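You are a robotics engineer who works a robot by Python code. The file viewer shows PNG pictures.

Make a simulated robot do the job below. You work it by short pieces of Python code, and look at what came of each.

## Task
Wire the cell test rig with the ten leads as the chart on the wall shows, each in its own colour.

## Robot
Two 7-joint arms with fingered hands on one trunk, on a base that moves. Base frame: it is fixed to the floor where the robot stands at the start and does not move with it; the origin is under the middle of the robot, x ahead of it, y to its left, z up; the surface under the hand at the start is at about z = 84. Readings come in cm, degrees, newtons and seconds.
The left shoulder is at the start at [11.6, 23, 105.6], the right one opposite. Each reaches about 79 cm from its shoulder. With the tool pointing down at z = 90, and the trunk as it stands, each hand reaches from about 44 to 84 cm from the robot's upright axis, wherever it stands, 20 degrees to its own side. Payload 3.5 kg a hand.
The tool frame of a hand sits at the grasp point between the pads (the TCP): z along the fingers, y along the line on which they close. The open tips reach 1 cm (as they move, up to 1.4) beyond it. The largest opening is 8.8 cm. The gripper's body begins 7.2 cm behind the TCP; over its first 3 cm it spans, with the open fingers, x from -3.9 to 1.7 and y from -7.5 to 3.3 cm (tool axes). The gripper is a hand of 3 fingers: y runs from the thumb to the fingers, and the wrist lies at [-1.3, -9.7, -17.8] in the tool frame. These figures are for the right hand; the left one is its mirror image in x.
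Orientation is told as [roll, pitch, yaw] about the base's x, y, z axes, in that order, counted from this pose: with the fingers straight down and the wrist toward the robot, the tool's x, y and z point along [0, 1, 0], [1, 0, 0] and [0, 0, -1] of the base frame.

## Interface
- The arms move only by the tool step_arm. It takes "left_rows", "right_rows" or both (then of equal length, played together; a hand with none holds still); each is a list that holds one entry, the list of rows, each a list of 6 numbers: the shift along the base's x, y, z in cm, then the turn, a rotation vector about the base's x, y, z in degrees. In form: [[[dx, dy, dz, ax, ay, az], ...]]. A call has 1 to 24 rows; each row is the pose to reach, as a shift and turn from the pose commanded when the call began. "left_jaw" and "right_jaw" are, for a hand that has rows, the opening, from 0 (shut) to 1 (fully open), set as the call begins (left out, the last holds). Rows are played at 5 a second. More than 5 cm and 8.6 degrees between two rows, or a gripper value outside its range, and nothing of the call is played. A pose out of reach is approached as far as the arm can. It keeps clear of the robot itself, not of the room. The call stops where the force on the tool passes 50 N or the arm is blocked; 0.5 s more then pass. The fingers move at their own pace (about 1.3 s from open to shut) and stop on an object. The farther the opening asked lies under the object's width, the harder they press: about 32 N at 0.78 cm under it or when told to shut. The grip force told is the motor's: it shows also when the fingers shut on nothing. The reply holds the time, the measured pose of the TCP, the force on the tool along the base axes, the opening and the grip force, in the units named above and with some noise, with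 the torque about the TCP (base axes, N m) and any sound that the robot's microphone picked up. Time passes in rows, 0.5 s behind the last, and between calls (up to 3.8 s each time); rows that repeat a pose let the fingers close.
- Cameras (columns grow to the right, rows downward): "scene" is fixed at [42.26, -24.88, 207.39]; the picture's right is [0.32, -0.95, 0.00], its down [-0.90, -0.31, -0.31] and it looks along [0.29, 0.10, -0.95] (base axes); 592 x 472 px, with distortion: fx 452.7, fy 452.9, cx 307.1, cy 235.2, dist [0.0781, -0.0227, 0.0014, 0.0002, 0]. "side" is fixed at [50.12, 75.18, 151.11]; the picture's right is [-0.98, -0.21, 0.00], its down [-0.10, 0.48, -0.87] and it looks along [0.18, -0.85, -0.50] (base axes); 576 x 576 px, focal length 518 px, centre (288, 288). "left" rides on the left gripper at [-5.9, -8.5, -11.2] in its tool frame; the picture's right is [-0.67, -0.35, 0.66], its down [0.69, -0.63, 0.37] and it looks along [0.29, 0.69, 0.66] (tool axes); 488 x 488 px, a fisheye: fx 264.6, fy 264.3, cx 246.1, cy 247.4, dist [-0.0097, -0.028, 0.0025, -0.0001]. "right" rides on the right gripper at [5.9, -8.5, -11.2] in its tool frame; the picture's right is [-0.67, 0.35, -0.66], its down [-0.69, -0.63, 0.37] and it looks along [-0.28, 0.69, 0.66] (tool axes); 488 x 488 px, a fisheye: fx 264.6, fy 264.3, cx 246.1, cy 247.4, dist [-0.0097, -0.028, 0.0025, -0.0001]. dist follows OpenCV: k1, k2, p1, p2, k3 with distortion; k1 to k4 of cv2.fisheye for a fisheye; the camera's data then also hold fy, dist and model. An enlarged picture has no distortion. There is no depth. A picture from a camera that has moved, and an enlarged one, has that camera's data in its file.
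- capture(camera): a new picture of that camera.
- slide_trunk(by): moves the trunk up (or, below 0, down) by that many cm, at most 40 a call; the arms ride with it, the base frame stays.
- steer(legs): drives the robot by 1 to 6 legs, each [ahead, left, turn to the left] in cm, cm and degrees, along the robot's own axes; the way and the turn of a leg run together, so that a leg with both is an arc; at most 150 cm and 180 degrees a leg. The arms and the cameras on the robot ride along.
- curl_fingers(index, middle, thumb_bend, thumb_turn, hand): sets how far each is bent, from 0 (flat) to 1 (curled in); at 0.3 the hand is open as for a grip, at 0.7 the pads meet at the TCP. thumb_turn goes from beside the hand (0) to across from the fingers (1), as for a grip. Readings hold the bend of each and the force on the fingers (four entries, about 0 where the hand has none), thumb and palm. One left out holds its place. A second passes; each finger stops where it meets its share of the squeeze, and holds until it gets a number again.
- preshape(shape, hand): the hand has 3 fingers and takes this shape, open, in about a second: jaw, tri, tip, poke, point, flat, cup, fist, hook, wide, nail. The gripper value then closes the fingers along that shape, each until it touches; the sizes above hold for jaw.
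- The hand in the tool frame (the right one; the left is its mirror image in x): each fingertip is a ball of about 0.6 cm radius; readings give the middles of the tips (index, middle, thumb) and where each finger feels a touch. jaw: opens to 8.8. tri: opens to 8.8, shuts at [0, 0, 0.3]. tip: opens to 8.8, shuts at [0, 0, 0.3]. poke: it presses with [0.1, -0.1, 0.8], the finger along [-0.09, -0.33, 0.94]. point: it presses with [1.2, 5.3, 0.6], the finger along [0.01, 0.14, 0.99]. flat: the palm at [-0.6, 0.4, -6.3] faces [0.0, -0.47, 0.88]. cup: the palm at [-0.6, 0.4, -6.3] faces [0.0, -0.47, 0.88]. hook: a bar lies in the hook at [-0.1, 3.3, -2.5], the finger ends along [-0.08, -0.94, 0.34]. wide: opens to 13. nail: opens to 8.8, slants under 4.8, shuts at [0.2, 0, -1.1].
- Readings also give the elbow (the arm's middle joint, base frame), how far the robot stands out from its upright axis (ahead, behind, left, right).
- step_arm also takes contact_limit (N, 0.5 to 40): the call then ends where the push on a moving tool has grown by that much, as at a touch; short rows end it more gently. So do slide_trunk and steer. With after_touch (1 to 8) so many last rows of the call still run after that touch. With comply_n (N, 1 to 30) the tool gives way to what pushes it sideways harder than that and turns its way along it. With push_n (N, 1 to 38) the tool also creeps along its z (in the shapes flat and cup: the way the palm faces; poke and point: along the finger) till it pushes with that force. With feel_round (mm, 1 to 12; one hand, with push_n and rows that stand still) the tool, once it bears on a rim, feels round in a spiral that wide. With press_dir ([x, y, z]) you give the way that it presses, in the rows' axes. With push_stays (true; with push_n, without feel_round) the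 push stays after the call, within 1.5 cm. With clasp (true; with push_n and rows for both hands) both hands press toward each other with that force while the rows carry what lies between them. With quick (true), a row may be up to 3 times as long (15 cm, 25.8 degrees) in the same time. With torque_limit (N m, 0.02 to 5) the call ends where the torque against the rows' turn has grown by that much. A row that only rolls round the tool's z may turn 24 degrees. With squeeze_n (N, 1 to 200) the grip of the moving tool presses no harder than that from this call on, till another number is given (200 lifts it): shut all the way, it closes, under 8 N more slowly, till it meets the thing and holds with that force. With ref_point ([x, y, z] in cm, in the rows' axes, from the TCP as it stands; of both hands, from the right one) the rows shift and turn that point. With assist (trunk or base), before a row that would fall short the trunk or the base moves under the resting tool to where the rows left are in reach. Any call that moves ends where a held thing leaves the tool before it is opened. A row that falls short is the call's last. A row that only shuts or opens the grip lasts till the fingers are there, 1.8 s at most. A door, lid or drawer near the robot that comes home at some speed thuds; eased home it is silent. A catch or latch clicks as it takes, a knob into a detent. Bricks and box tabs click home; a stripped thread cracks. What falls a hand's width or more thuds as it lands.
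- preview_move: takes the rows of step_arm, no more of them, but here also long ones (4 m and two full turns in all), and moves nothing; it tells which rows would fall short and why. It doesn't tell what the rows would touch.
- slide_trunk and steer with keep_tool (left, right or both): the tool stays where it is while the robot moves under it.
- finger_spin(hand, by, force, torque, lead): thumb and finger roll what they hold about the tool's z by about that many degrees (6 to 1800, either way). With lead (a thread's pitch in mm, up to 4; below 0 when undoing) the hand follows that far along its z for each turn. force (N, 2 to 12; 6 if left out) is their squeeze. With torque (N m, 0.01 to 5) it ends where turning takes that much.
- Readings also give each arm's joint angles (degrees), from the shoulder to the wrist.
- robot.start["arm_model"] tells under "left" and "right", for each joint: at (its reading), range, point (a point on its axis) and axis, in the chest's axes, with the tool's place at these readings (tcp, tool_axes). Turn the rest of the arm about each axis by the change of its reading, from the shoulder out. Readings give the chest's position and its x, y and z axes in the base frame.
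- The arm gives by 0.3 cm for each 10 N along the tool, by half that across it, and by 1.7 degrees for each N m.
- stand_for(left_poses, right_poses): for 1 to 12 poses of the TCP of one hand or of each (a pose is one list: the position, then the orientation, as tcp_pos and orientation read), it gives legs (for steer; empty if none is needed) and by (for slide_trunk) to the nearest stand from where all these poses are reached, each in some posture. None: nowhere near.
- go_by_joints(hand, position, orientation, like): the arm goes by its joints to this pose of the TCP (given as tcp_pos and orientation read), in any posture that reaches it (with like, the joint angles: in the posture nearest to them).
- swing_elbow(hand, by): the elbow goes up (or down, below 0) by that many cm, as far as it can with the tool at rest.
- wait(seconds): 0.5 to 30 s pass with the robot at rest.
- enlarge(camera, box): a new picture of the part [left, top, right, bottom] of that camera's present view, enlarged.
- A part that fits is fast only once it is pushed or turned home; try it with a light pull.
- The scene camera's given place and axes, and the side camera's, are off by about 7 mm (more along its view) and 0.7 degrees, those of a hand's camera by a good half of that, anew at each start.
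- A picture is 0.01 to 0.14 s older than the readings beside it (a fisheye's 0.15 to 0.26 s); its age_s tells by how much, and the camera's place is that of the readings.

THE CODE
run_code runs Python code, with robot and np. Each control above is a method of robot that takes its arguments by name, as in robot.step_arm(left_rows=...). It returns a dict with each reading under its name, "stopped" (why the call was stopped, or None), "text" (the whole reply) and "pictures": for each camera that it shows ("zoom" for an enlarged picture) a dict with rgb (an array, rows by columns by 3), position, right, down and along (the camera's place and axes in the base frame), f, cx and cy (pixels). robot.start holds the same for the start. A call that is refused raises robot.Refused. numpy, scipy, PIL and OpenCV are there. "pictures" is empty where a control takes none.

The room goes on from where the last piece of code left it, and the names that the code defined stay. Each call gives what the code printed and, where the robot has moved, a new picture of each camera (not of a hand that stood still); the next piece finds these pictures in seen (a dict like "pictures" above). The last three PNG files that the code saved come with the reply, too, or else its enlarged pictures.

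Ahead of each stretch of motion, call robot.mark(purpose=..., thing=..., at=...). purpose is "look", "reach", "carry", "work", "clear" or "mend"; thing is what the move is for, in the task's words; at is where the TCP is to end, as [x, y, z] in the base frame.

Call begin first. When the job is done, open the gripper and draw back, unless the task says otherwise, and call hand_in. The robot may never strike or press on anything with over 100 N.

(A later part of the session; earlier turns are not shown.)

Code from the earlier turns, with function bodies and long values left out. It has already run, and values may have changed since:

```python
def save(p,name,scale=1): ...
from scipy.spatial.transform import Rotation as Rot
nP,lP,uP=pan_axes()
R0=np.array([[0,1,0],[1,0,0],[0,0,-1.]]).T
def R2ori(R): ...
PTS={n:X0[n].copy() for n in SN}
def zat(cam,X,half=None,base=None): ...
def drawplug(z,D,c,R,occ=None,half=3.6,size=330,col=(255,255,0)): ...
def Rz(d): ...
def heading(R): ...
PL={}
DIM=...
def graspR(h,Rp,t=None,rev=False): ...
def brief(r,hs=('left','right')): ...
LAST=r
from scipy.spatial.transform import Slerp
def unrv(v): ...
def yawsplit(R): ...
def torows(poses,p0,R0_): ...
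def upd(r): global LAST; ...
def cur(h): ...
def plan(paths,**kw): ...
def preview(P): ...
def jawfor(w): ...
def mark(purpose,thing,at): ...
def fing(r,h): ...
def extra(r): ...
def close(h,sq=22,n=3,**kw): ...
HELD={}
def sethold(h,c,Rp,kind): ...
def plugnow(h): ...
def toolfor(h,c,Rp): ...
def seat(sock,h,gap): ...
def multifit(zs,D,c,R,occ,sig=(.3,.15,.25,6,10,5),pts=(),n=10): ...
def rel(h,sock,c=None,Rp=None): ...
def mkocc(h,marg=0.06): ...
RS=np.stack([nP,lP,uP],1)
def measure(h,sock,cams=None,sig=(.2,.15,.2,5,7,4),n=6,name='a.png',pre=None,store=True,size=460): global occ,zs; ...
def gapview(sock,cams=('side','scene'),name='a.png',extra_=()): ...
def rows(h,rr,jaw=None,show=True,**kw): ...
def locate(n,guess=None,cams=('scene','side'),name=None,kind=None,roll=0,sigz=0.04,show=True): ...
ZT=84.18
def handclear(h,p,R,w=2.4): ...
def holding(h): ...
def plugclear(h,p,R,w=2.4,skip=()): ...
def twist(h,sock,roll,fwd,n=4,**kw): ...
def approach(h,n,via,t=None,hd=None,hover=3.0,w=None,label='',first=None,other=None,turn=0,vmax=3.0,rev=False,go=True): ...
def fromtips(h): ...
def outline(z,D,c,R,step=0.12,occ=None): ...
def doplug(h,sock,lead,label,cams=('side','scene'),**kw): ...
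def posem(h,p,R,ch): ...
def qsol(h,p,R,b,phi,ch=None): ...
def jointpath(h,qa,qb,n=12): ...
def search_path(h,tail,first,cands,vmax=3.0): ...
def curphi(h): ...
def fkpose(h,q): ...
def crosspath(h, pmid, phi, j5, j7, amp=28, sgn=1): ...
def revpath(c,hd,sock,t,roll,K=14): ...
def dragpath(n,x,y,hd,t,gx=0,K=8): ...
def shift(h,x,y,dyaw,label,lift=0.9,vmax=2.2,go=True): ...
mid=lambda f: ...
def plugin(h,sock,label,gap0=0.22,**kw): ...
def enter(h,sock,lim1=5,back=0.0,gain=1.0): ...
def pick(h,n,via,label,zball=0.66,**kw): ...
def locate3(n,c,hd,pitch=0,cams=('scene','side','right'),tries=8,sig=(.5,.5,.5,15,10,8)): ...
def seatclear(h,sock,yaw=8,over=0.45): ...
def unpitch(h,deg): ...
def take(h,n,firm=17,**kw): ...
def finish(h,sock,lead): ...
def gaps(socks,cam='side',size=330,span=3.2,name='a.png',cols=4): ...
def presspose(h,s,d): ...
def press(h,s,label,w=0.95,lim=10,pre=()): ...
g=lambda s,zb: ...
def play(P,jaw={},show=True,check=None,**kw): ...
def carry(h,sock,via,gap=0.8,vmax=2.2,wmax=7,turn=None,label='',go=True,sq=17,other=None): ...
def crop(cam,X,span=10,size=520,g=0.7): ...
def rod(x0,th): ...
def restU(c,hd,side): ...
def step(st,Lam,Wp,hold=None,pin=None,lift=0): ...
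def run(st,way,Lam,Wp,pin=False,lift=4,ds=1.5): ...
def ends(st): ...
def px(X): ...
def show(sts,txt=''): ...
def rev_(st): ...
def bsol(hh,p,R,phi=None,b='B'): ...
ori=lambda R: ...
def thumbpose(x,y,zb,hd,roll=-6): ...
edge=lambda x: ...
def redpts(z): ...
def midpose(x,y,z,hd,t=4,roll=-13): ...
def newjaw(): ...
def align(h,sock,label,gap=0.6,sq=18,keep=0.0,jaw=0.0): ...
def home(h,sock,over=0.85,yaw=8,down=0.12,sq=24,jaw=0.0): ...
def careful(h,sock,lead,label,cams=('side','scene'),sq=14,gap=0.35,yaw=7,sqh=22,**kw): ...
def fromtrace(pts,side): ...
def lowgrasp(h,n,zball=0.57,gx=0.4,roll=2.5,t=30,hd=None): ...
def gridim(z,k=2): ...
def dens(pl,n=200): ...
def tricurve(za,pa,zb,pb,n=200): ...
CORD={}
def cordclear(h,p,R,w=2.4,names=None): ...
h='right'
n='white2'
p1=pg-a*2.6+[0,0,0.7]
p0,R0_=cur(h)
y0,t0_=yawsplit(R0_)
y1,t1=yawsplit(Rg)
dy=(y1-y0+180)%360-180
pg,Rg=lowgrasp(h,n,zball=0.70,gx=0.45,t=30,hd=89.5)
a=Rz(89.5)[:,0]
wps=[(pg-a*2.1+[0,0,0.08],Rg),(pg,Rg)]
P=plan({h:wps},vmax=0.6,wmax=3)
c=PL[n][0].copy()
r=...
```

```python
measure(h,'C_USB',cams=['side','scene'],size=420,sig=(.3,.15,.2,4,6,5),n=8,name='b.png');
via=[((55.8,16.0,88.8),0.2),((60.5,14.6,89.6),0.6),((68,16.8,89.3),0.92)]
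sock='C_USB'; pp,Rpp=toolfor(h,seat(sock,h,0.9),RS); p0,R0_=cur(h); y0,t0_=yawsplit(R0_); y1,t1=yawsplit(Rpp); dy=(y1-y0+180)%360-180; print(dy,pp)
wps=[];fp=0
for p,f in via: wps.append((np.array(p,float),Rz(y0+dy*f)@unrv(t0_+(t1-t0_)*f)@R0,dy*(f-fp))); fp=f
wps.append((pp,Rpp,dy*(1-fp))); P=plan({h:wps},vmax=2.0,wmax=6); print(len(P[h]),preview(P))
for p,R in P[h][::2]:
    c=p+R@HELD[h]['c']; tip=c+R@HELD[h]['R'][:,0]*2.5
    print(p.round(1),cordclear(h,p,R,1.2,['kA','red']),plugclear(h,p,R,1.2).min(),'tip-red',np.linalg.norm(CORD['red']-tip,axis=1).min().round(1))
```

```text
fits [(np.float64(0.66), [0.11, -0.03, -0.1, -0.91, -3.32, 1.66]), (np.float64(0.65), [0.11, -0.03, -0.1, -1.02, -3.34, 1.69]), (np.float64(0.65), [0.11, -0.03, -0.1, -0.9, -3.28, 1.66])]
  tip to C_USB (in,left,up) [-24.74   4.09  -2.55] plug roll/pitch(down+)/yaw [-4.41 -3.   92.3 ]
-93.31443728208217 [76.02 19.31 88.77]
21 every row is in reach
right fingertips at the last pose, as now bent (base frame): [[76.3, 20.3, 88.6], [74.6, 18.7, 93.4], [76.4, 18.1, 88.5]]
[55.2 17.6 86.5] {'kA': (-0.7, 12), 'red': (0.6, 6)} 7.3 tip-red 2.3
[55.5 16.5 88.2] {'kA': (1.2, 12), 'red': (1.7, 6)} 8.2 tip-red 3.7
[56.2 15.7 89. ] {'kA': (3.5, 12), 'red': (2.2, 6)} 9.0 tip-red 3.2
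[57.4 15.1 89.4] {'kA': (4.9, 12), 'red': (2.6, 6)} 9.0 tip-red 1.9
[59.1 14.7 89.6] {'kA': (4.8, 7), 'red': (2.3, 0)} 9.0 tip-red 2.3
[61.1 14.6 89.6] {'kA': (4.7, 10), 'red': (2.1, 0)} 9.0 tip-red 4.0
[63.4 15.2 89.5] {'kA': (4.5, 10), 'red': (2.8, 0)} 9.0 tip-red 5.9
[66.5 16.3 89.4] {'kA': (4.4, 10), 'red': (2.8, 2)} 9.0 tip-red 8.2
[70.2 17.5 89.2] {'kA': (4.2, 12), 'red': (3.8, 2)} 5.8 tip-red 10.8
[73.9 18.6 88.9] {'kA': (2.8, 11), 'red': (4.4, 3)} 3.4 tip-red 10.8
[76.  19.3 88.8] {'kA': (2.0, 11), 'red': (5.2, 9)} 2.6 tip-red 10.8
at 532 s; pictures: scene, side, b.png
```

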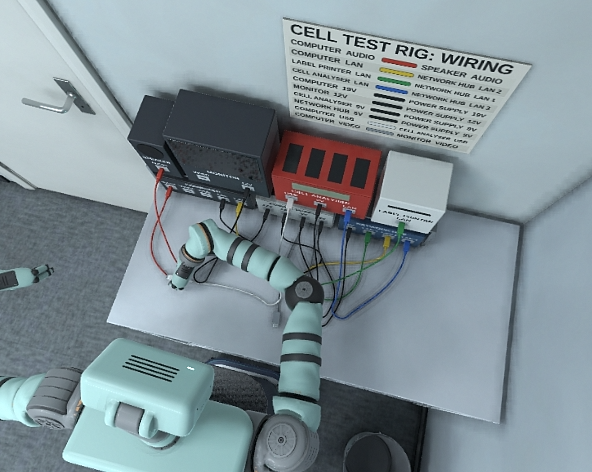

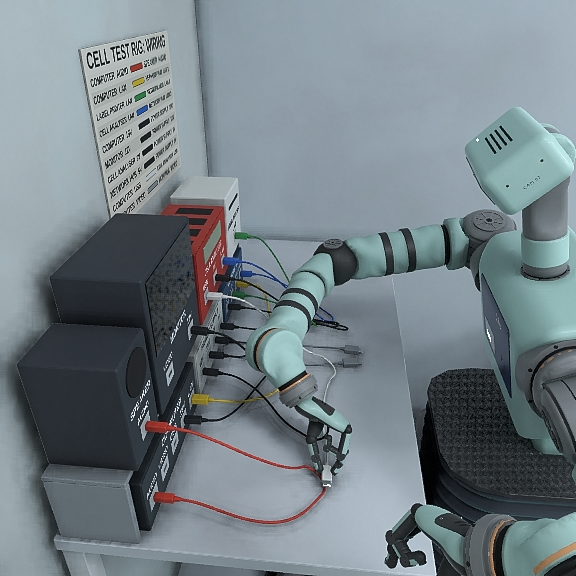

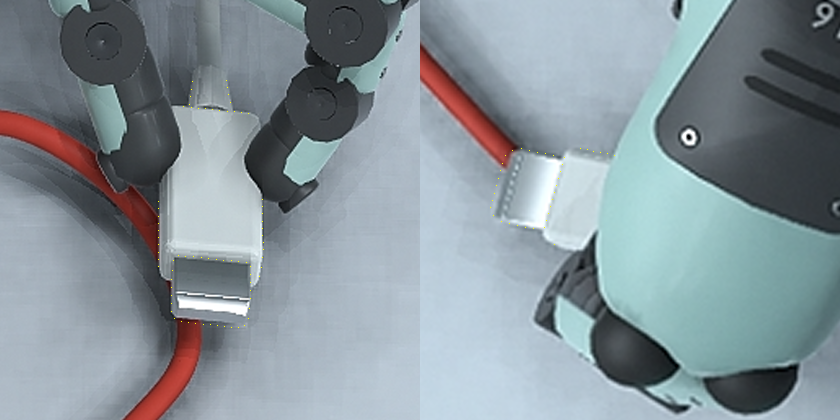

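```python
def playchk(P,cuts,jaw,sq,skew=0.6,Fmax=3,**kw):
    hh=list(P); base={k:cur(k) for k in hh}; n=len(P[hh[0]]); cuts=[0]+list(cuts)+[n]
    for a_,b_ in zip(cuts,cuts[1:]):
        args={k+'_rows':[torows(P[k][a_:b_],*base[k])] for k in hh}
        if a_==0: args.update({k+'_jaw':float(v) for k,v in jaw.items()})
        r=upd(robot.step_arm(**args,squeeze_n=sq,**kw)); base={k:P[k][b_-1] for k in hh}
        brief(r,hh); fing(r,hh[0]); extra(r); T=np.array(r[hh[0]+'_fingertips'])
        if r['stopped'] or not holding(hh[0]) or (b_<n and (abs(T[0,0]-T[2,0])>skew or np.linalg.norm(r[hh[0]+'_wrist_force'])>Fmax)): return False
    return True
P[h]+=[P[h][-1]]*2
mark('carry','white lead to COMPUTER USB',toolfor(h,seat(sock,h,-1.0),RS)[0])
ok=playchk(P,[8],{h:0.01},10); print(ok)
if ok:
    fromtips(h); measure(h,sock,cams=['side','scene',h],size=420,sig=(.3,.15,.2,4,6,5),n=8)
```

```text
t 534.0 stopped: None
  right [58.23 14.92 89.53] [-28.5  -4.2 138.4] F [-0.1  0.3 -0.2] w 0.91 g 10.3 q [ 97.  34. -76. 102. -88.  45. 107.]
  tips [[0.12, 0.87, 0.38], [-0.63, -0.2, -4.88], [-0.15, -1.34, 0.13]] ff [10.7, 0.0, 0.0, 0.1, 10.8, 0.1] M [-0.02, 0.01, 0.0] | base z [89.2  94.09 89.39]
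  holding: True span 2.21 skew x,z [0.27 0.25]
t 537.1 stopped: None
  right [76.38 19.24 88.82] [-26.7  -6.4  87. ] F [ 0.5 -0.6 -0.1] w 0.93 g 9.8 q [  94.   18.  -68.   72. -134.   53.  156.]
  tips [[0.32, 0.92, 0.39], [-0.63, -0.2, -4.88], [-0.3, -1.29, 0.21]] ff [10.0, 0.0, 0.0, 0.0, 10.0, 0.0] M [0.02, 0.0, 0.01] | base z [88.43 93.41 88.62]
  holding: True span 2.21 skew x,z [0.62 0.18]
True
   fits [(np.float64(0.66), [-0.22, -0.01, 0.0, 0.09, -0.76, 4.87]), (np.float64(0.66), [-0.22, -0.01, 0.0, 0.14, -0.77, 4.9]), (np.float64(0.65), [-0.21, -0.01, 0.0, 0.12, -0.76, 4.89])]
  tip to C_USB (in,left,up) [-0.78  0.26  0.09] plug roll/pitch(down+)/yaw [-3.33 -0.6   7.12]
at 537 s; pictures: scene, right, side, a.png
```

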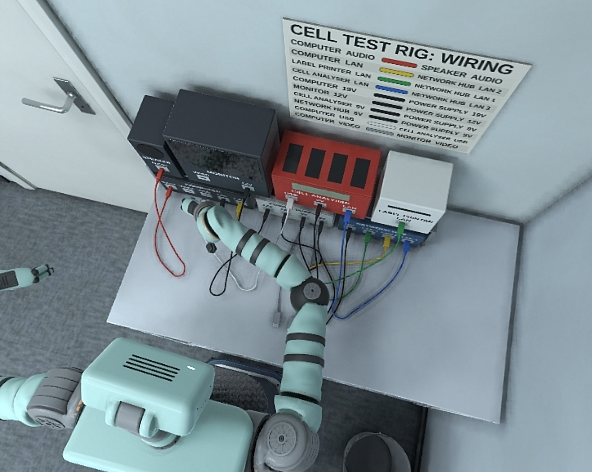

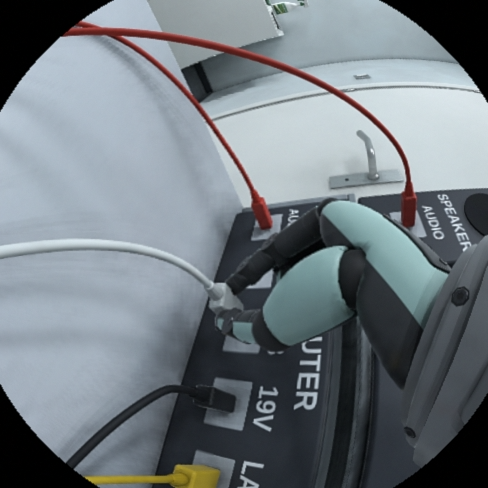

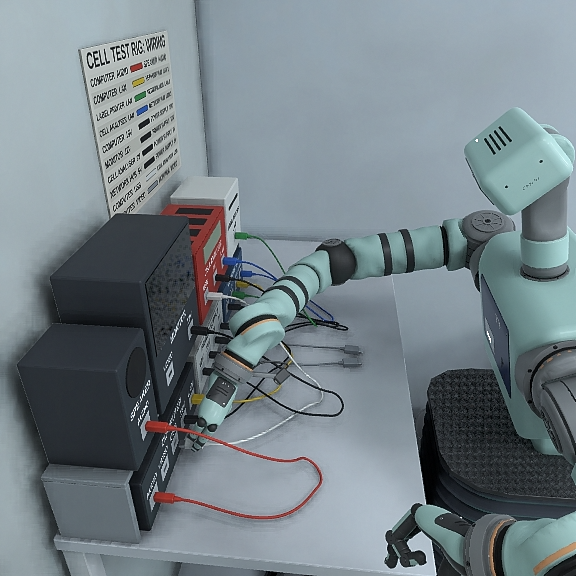

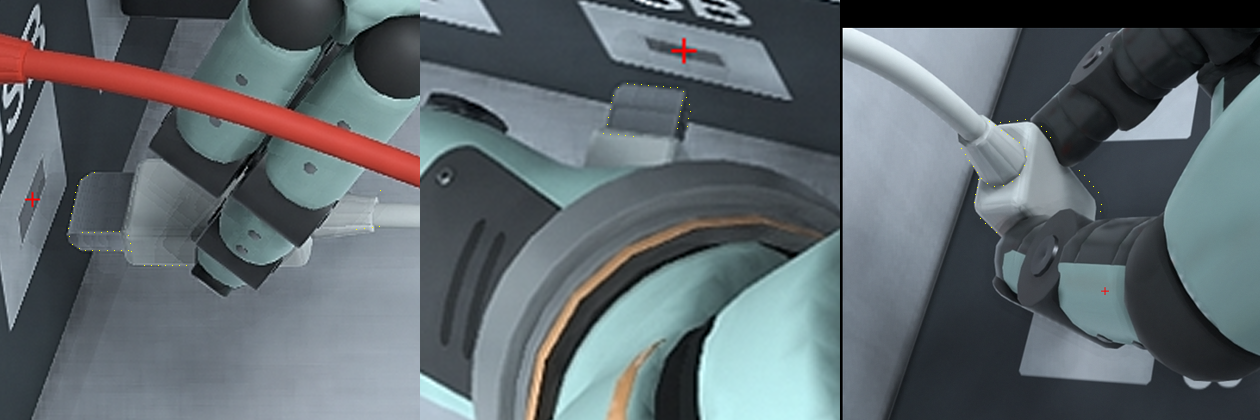

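```python
print(LAST['right_elbow'], seatclear(h,sock,7))
align(h,sock,'white lead into COMPUTER USB',gap=0.35,sq=10,jaw=0.01)
measure(h,sock,cams=['side','scene',h],size=420,sig=(.15,.15,.15,2,3,3),n=6,name='b.png');
```

```text
[59.55, -19.4, 103.74] [ 2.4  2.6  4.2 11.8]
t 538.3 stopped: None
  right [76.77 19.51 88.91] [-24.9  -9.5  79.9] F [-0.7  0.5  0. ] w 0.91 g 10.2 q [  93.   17.  -66.   72. -142.   54.  167.]
  tips [[0.32, 0.92, 0.39], [-0.63, -0.2, -4.88], [-0.19, -1.25, 0.14]] ff [9.9, 0.0, 0.0, 0.0, 9.9, 0.1] M [0.02, -0.01, -0.01] | base z [88.58 93.5  88.66]
   fits [(np.float64(0.59), [-0.05, 0.01, -0.16, 0.09, 0.79, -5.29]), (np.float64(0.59), [-0.06, 0.01, -0.16, -0.1, 0.81, -5.25]), (np.float64(0.58), [-0.05, 0.01, -0.16, 0.01, 0.81, -5.25])]
  tip to C_USB (in,left,up) [-0.45 -0.04 -0.08] plug roll/pitch(down+)/yaw [ 0.16  1.07 -5.03]
at 538 s; pictures: scene, right, side, b.png
```

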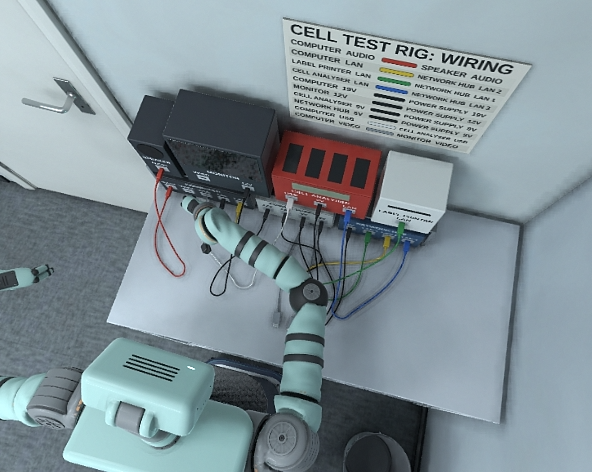

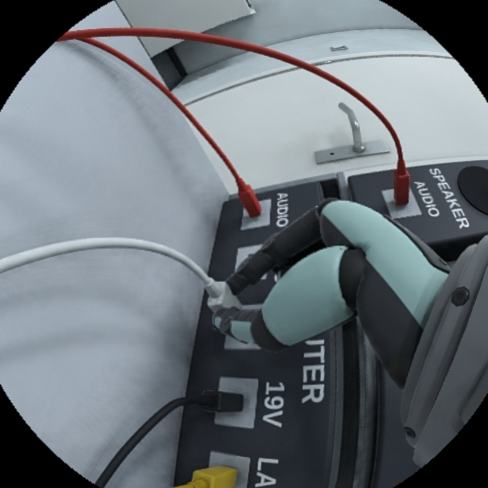

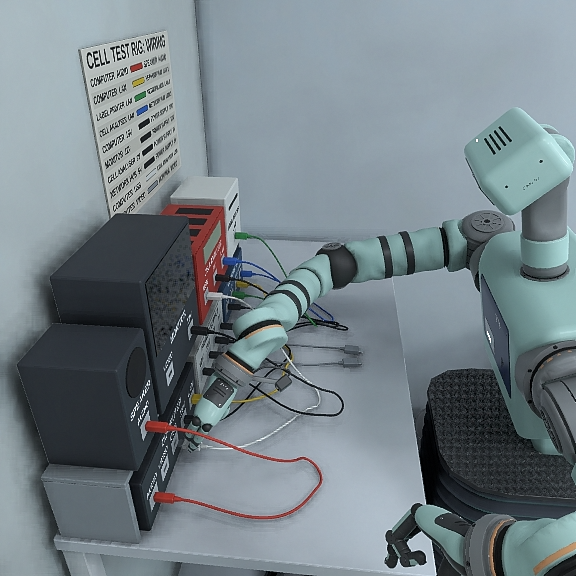

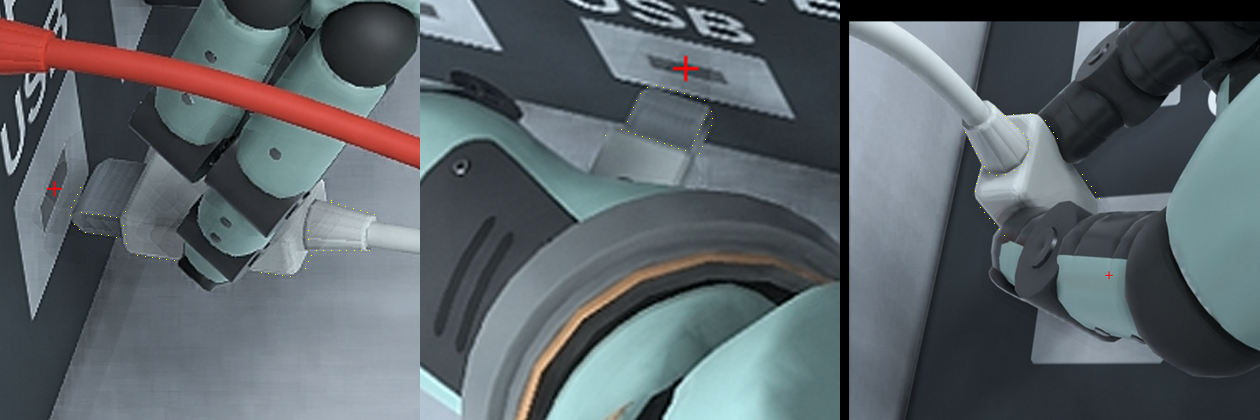

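```python
def enter2(h,sock,dyaw=0,dpitch=0,droll=0,lim1=4,gain=0.9):
    L=DIM[HELD[h]['kind']]['L']; e=rel(h,sock); cor_=(-lP*e[1]-uP*e[2])*gain; d1=max(0.45,L-0.52)-e[0]; n=int(np.ceil(d1/0.22))
    c,Rp=plugnow(h); tip=c+Rp[:,0]*(1.5+L); p0=cur(h)[0]; w=uP*dyaw+lP*dpitch+nP*droll; s=tip+unrv(w)@(p0-tip)-p0+cor_
    rr=[np.r_[s,w]]*2+[np.r_[s+nP*d1*(i+1)/n,w] for i in range(n)]
    r=rows(h,rr,show=False,contact_limit=lim1); F=np.array(r[h+'_wrist_force'])@RS; e=rel(h,sock); print('  entry F',F,r['stopped']); fing(r,h)
    if (r['stopped'] and e[0]<0.33) or (F[0]<-3.5 and e[0]<0.3): print('  NOT ENTERED'); return False
    return True
ok=enter2(h,sock,dyaw=3)
save(gapview(sock,(h,'side','scene')),'a.png')
T=np.array(LAST[h+'_fingertips'])
if ok and abs(T[0,0]-T[2,0])<0.65:
    ok=home(h,sock,yaw=8,sq=22,jaw=0.0,over=0.95,down=0.08); print('SNAP' if ok else 'no snap')
    save(gapview(sock,(h,'side','scene')),'b.png')
    if ok: finish(h,sock,'white')
```

```text
tip to C_USB (in,left,up) [-0.45 -0.04 -0.08] plug roll/pitch(down+)/yaw [ 0.16  1.07 -5.03]
  tip to C_USB (in,left,up) [ 0.31  0.04 -0.06] plug roll/pitch(down+)/yaw [ 0.22  0.86 -2.37]
  entry F [-2.87  0.49  0.9 ] None
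  tips [[0.32, 0.92, 0.39], [-0.63, -0.2, -4.88], [-0.01, -1.32, 0.21]] ff [10.4, 0.0, 0.0, 0.0, 10.1, 0.0] M [0.02, 0.02, 0.01] | base z [88.59 93.51 88.52]
  tip to C_USB (in,left,up) [ 0.31  0.04 -0.06] plug roll/pitch(down+)/yaw [ 0.22  0.86 -2.37]
t 542.2 stopped: stopped in row 8 (right hand): the held thing left the tool; the commanded pose is now the measured one
  right [78.18 19.53 88.68] [-24.8  -9.3  86.3] F [ 0.5  0.3 -1. ] w 0.01 g 9.1 q [  93.   16.  -65.   66. -129.   49.  151.]
  > stopped in row 8 (right hand): the held thing left the tool; the commanded pose is now the measured one
  F in panel axes [ 0.53  0.25 -1.  ]
  tips [[0.17, -0.22, 0.16], [-0.85, -0.4, -4.06], [-0.6, 0.04, 0.03]] ff [0.1, 0.1, 0.1, 0.0, 0.1, 0.1] M [0.0, 0.0, 0.0] | base z [88.43 92.6  88.91]
  tip to C_USB (in,left,up) [ 0.98  0.15 -0.31] plug roll/pitch(down+)/yaw [-0.01  1.2   1.38]
  moment at hole [-0.37 -1.59 -0.59]
no snap
at 542 s; pictures: scene, right, side, a.png, b.png
```

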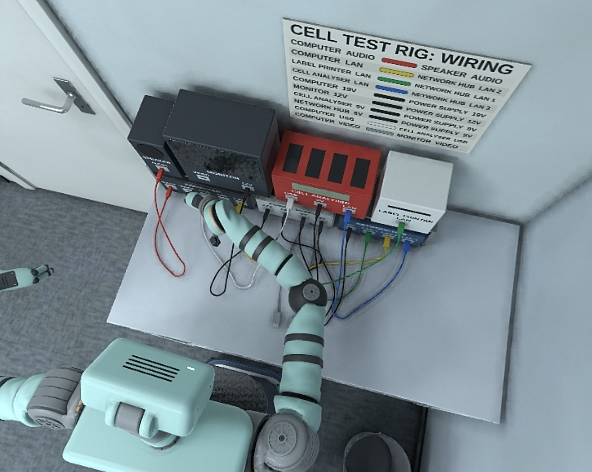

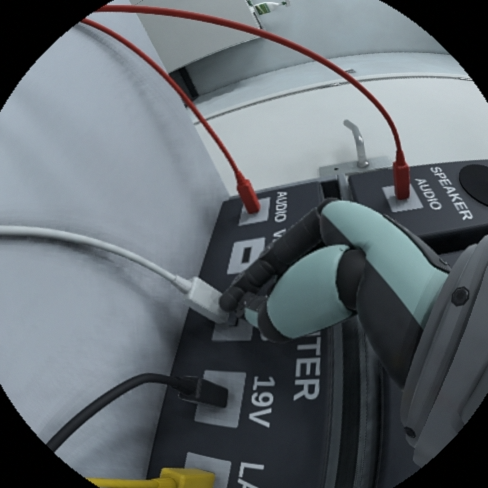

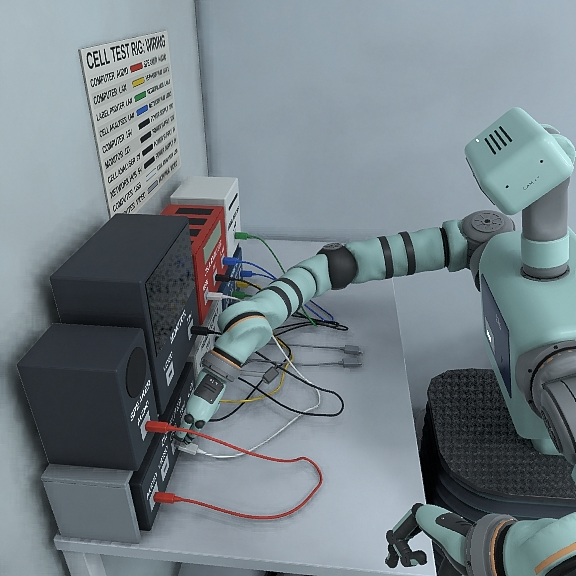

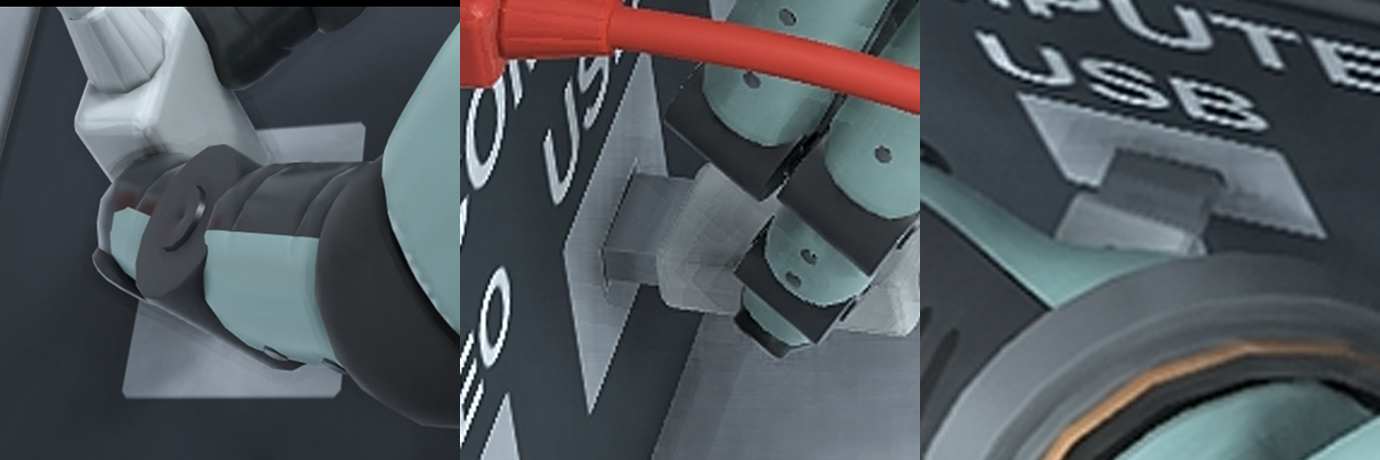

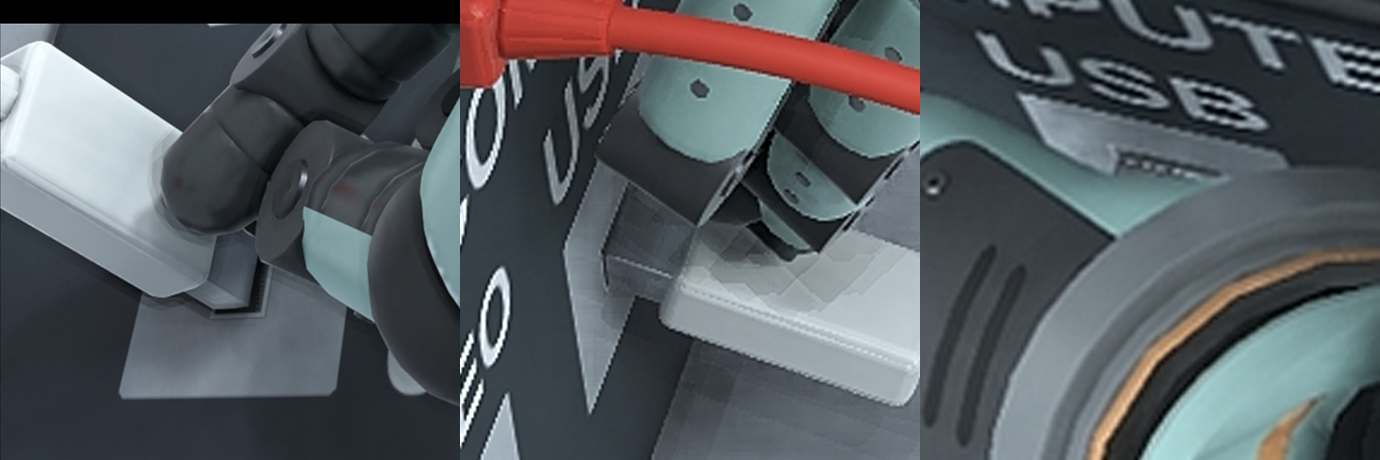

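```python
X=PTS[sock]-nP*2.2-uP*0.6
save(np.hstack([crop(c_,X,8,460) for c_ in ('side','right','left')]),'a.png')
print(LAST[h+'_fingertips'])
```

```text
[[0.17, -0.22, 0.16], [-0.85, -0.4, -4.06], [-0.6, 0.04, 0.03]]
at 542 s; pictures: a.png
```

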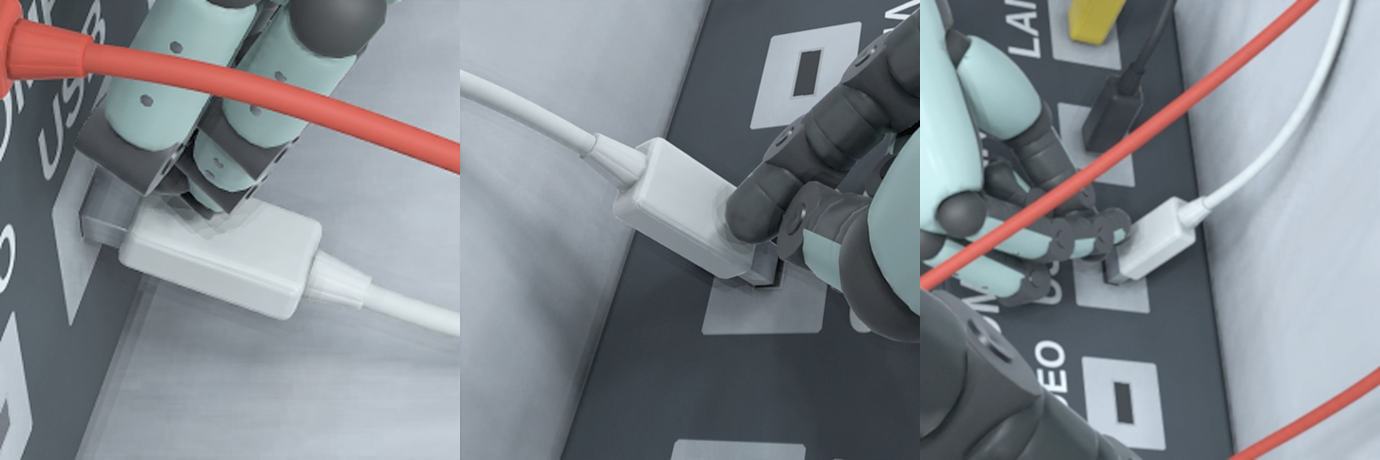

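```python
D=DIM['usb']; R_=RS@unrv(np.array([0,-18,0.])); c=PTS[sock]+nP*0.1-R_[:,0]*2.5
zs=[zat('side',c),zat('right',c,half=55),zat('left',c,half=30)]; occ=mkocc(h)
c2,R2,x,q=multifit(zs[:2],D,c,R_,occ,sig=(.3,.3,.3,6,8,8),n=10); rel(h,sock,c2,R2); print(c2,(c2-PTS[sock])@RS)
save(np.hstack([drawplug(z,D,c2,R2,size=460,occ=occ,half=3.6) for z in zs]),'a.png')
p,R=cur(h); T=p+np.array(LAST[h+'_fingertips'])@R.T; print('tips in plug frame',(T-c2)@R2,'panel',(T-PTS[sock])@RS)
```

```text
fits [(np.float64(0.62), [0.12, -0.0, -0.18, 7.48, -3.25, 0.98]), (np.float64(0.62), [0.12, -0.0, -0.18, 7.57, -3.29, 0.97]), (np.float64(0.62), [0.12, 0.0, -0.18, 7.72, -3.21, 1.01])]
  tip to C_USB (in,left,up) [0.22 0.03 0.  ] plug roll/pitch(down+)/yaw [  7.21 -21.3    0.82]
[77.96 19.26 87.26] [-2.11 -0.   -0.91]
tips in plug frame [[0.55 0.21 1.02]
 [1.15 0.04 5.32]
 [1.34 0.3  1.22]] panel [[-1.98  0.08  0.26]
 [-2.95 -0.64  4.44]
 [-1.31  0.16  0.74]]
at 542 s; pictures: a.png
```

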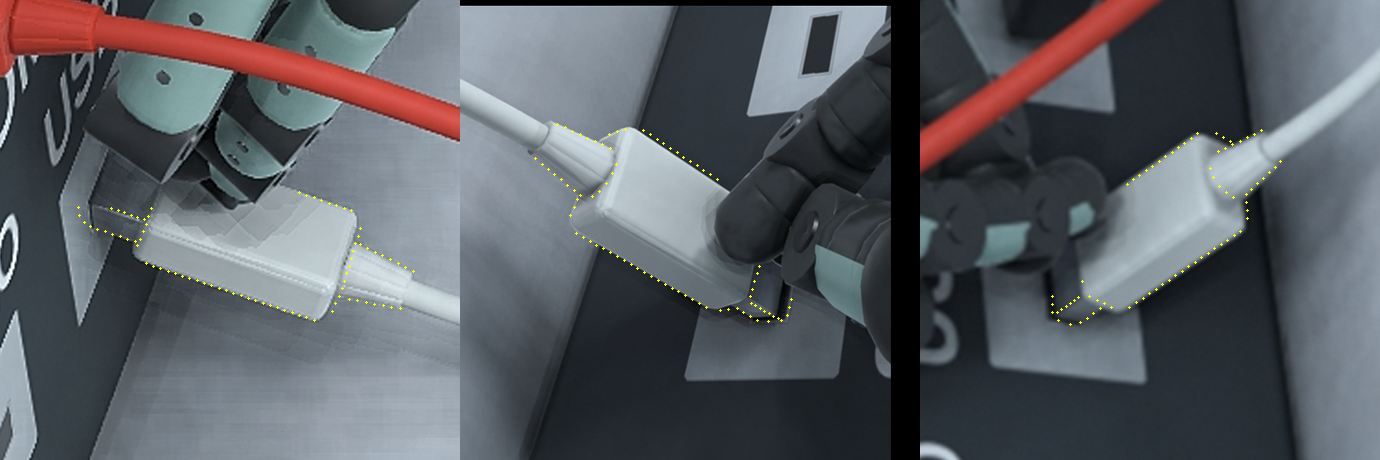

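```python
for zz in ([zs[0],zs[2]],[zs[0],zs[1]],zs):
    c2,R2,x,q=multifit(zz,D,c,R_@unrv(np.array([0,-3,0.])),occ,sig=(.3,.3,.3,1.5,6,8),n=8); rel(h,sock,c2,R2); print(c2,(c2-PTS[sock])@RS)
save(np.hstack([drawplug(z,D,c2,R2,size=460,occ=occ,half=3.6) for z in zs]),'a.png')
def airgrasp(h,c,Rp,t,gx=0.3,dz=0.0):
    R=graspR(h,Rp,t); ball=c-Rp[:,0]*gx+Rp[:,2]*dz
    return ball-R[:,2]*0.27+R[:,1]*0.06-R[:,0]*0.02,R
for t in (24,27,30):
    pg,Rg=airgrasp(h,c2,R2,t); print(t,pg,R2ori(Rg),cordclear(h,pg,Rg,2.8,['kA','red']),handclear(h,pg,Rg,2.8),plugclear(h,pg,Rg,2.8).min())
    P=plan({h:[(cur(h)[0]+[-0.15,0,0.7],cur(h)[1]),(pg+R2[:,2]*1.6,Rg),(pg,Rg)]},vmax=0.8,wmax=5); print(len(P[h]),preview(P)[:200])
```

```text
fits [(np.float64(0.75), [0.18, 0.01, -0.14, 1.55, -1.24, 0.48]), (np.float64(0.75), [0.17, 0.01, -0.14, 1.56, -1.18, 0.43]), (np.float64(0.74), [0.17, 0.01, -0.14, 1.52, -1.24, 0.48])]
  tip to C_USB (in,left,up) [0.25 0.03 0.1 ] plug roll/pitch(down+)/yaw [  1.36 -22.25   0.5 ]
[78.   19.28 87.32] [-2.06  0.01 -0.84]
   fits [(np.float64(0.59), [0.12, -0.01, -0.17, 1.27, -1.12, 0.13]), (np.float64(0.59), [0.11, -0.01, -0.17, 1.25, -1.13, 0.15]), (np.float64(0.59), [0.12, -0.01, -0.17, 1.25, -1.15, 0.13])]
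  tip to C_USB (in,left,up) [ 0.21 -0.01  0.05] plug roll/pitch(down+)/yaw [  1.23 -22.12   0.13]
[77.96 19.25 87.28] [-2.11 -0.01 -0.89]
   fits [(np.float64(0.66), [0.17, -0.01, -0.17, 1.58, -1.12, 0.31]), (np.float64(0.66), [0.17, -0.01, -0.17, 1.53, -1.14, 0.3]), (np.float64(0.66), [0.17, -0.01, -0.17, 1.51, -1.18, 0.31])]
  tip to C_USB (in,left,up) [0.26 0.01 0.07] plug roll/pitch(down+)/yaw [  1.46 -22.12   0.32]
[78.01 19.26 87.3 ] [-2.06 -0.01 -0.87]
24 [77.55 19.27 87.39] [-46.13  -1.36  96.59] {'kA': (0.2, 11), 'red': (5.0, 9)} [ 1.6  2.8  4.3  7.1  5.7  2.4  1.5  2.6  4.2  6.   6.3  8.8 13.6] 1.0
11 every row is in reach
right fingertips at the last pose, as now bent (base frame): [[77.6, 18.8, 87.2], [75.3, 18.3, 90.7], [78.0, 19.1, 87.8]]
27 [77.53 19.27 87.38] [-49.13  -1.36  96.59] {'kA': (0.0, 11), 'red': (4.9, 9)} [ 1.6  2.8  4.4  7.4  6.   2.6  1.5  2.6  4.4  6.3  6.7  9.5 13.8] 1.0
11 every row is in reach
right fingertips at the last pose, as now bent (base frame): [[77.6, 18.8, 87.2], [75.1, 18.3, 90.6], [78.0, 19.1, 87.9]]
30 [77.53 19.27 87.37] [-52.13  -1.36  96.59] {'kA': (-0.1, 11), 'red': (4.8, 9)} [ 1.6  2.8  4.5  7.6  6.3  2.7  1.5  2.7  4.5  6.6  7.2 10.1 14. ] 1.0
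12 every row is in reach
right fingertips at the last pose, as now bent (base frame): [[77.6, 18.8, 87.2], [75.0, 18.3, 90.5], [78.0, 19.1, 87.9]]
at 542 s; pictures: scene, side, a.png
```

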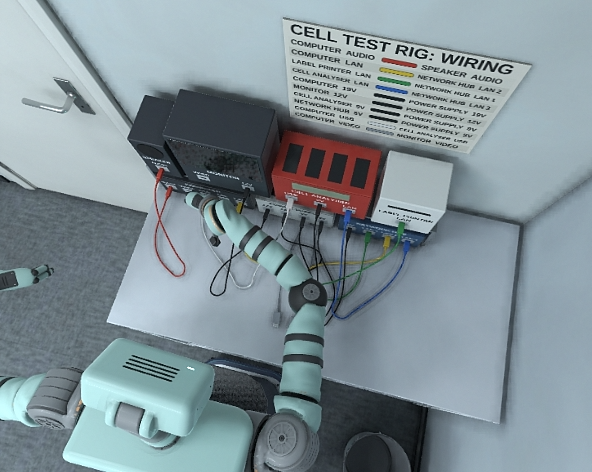

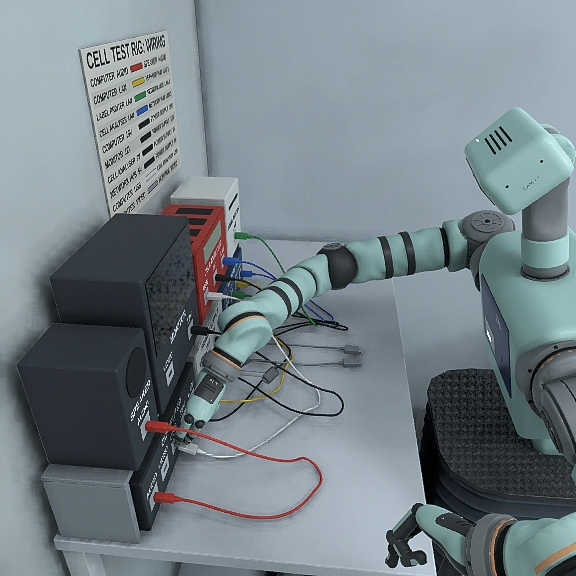

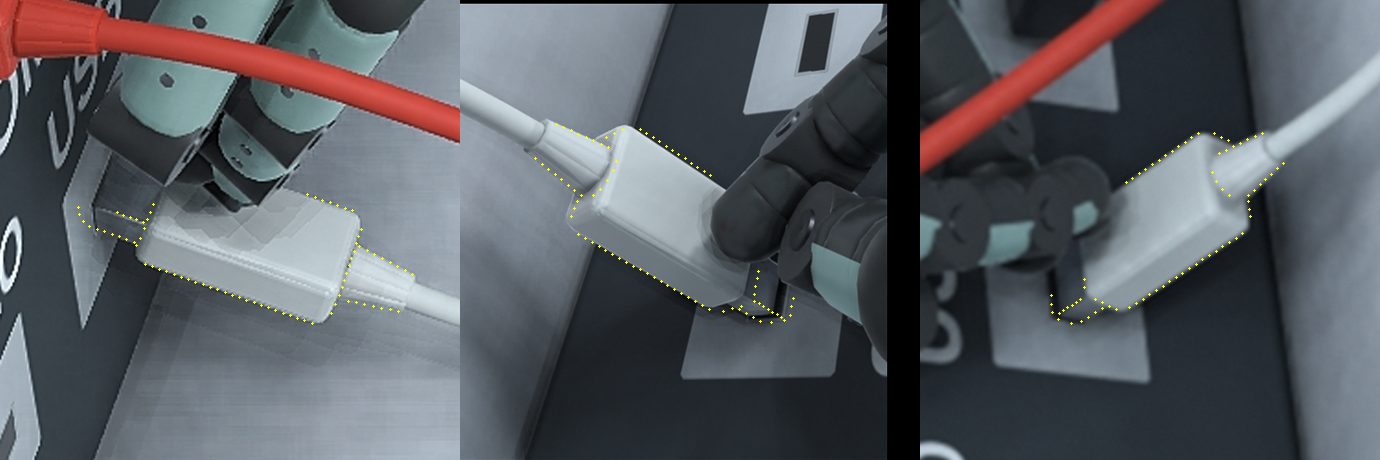

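```python
c2=np.array([78.0,19.27,87.31]); R2=RS@Rot.from_euler('xyz',[0.7,-22.1,0.3],degrees=True).as_matrix()
pg,Rg=airgrasp(h,c2,R2,27,gx=0.3)
mark('mend','white lead, second plug',pg)
p0,R0_=cur(h); Rm=Slerp([0,1],Rot.from_matrix([R0_,Rg]))(0.25).as_matrix()
P=plan({h:[(p0+[-0.15,0,0.7],Rm),(pg+R2[:,2]*1.5,Rg)]},vmax=0.7,wmax=4.5); P[h]+=[P[h][-1]]
r=play(P,jaw={h:jawfor(2.7)},contact_limit=4); fing(r,h); extra(r); print(LAST['right_elbow'])
zs=[zat('side',c2),zat('left',c2,half=30),zat('right',c2,half=55)]; occ=mkocc(h)
c3,R3,x,q=multifit(zs,D,c2,R2,occ,sig=(.3,.3,.3,1.5,6,8),n=8); rel(h,sock,c3,R3); print(c3,q)
save(np.hstack([drawplug(z,D,c3,R3,size=460,occ=occ,half=3.6) for z in zs]),'a.png')
```

```text
t 544.4 stopped: None
  right [76.98 19.03 88.74] [-49.2  -1.   96.3] F [ 0.2 -0.1 -0.5] w 2.56 g 0.0 q [  92.   20.  -72.   80. -157.   49.  158.]
  tips [[0.06, 1.86, 0.38], [-0.85, -0.4, -4.06], [0.03, -2.03, 0.29]] ff [0.0, 0.0, 0.0, 0.0, 0.0, 0.0] M [-0.02, 0.0, -0.02] | base z [88.48 92.03 88.49]
[59.5, -20.77, 102.51]
   fits [(np.float64(0.63), [-0.14, -0.11, -0.12, -1.19, 0.3, 0.47]), (np.float64(0.63), [-0.14, -0.11, -0.12, -1.14, 0.36, 0.49]), (np.float64(0.63), [-0.15, -0.1, -0.12, -1.26, 0.29, 0.5])]
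  tip to C_USB (in,left,up) [ 0.17 -0.07 -0.1 ] plug roll/pitch(down+)/yaw [ -0.68 -21.8    0.81]
[77.92 19.16 87.14] 0.6345091844563474
at 544 s; pictures: scene, right, side, a.png
```

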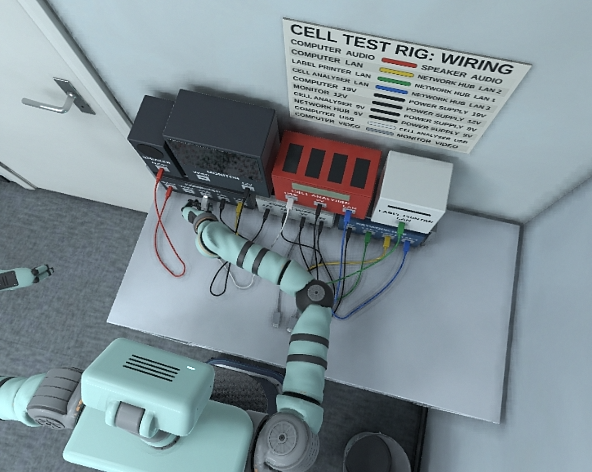

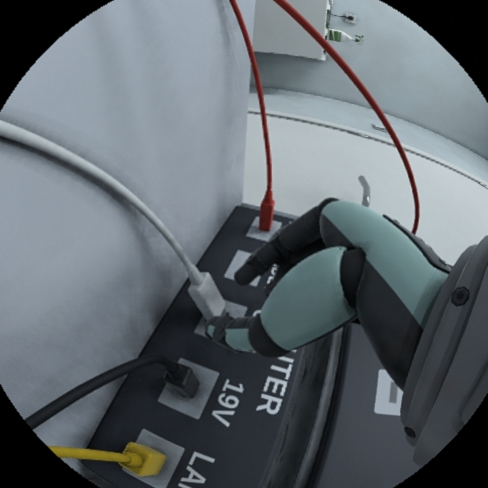

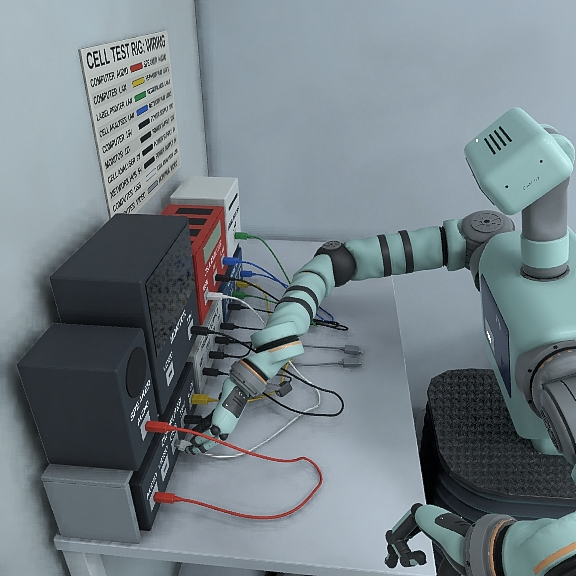

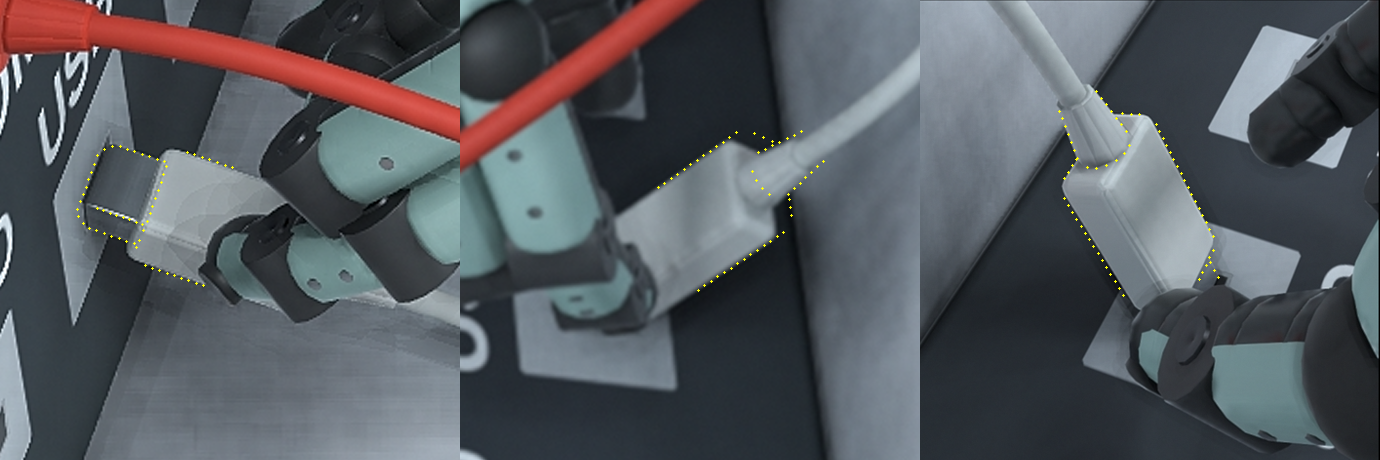

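```python
c2=np.array([77.95,19.21,87.22]); pg,Rg=airgrasp(h,c2,R2,27,gx=0.3)
P=plan({h:[(pg,Rg)]},vmax=0.6,wmax=4); P[h]+=[P[h][-1]]
r=play(P,contact_limit=4); fing(r,h); print(pg-cur(h)[0])
if np.linalg.norm(pg-cur(h)[0])<0.2:
    r=close(h,8,n=2); sethold(h,c2,R2,'usb'); print(holding(h))
    measure(h,sock,cams=['side','right','scene'],size=420,sig=(.2,.15,.2,2,4,4),n=8)
    p,R=cur(h); c_,Rp_=plugnow(h); T=p+np.array(LAST[h+'_fingertips'])@R.T; print('tips in plug frame',(T-c_)@Rp_)
```

```text
t 545.7 stopped: None
  right [77.58 19.23 87.4 ] [-49.2  -0.4  96.2] F [ 0.6 -0.7  0.3] w 2.56 g 0.2 q [  92.   18.  -73.   77. -156.   47.  158.]
  tips [[0.06, 1.86, 0.38], [-0.85, -0.4, -4.06], [0.03, -2.03, 0.29]] ff [0.0, 0.1, 0.0, 0.0, 0.0, 0.0] M [0.03, 0.02, 0.0] | base z [87.12 90.69 87.17]
[-0.1  -0.01 -0.1 ]
t 547.0 stopped: None
  right [77.62 19.27 87.39] [-49.2  -0.5  96.2] F [-0.1 -0.4 -0.1] w 1.28 g 7.9 q [  92.   18.  -73.   77. -156.   47.  158.]
  tips [[0.01, 1.11, 0.29], [-0.83, -0.25, -4.33], [0.06, -1.17, 0.23]] ff [7.7, 0.1, 0.0, 0.1, 8.2, 0.0] M [-0.01, -0.04, 0.02] | base z [87.2  90.85 87.18]
  holding: True span 2.28 skew x,z [-0.05  0.06]
True
   fits [(np.float64(0.57), [0.02, 0.06, -0.06, -1.43, -2.17, 0.01]), (np.float64(0.57), [0.02, 0.06, -0.06, -1.42, -2.2, 0.0]), (np.float64(0.56), [0.03, 0.07, -0.06, -1.25, -2.33, 0.02])]
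  tip to C_USB (in,left,up) [0.2  0.02 0.03] plug roll/pitch(down+)/yaw [ -0.73 -24.27   0.31]
tips in plug frame [[-0.13  1.14  0.11]
 [-1.31 -0.31  4.62]
 [-0.2  -1.14  0.09]]
at 547 s; pictures: scene, right, side, a.png
```

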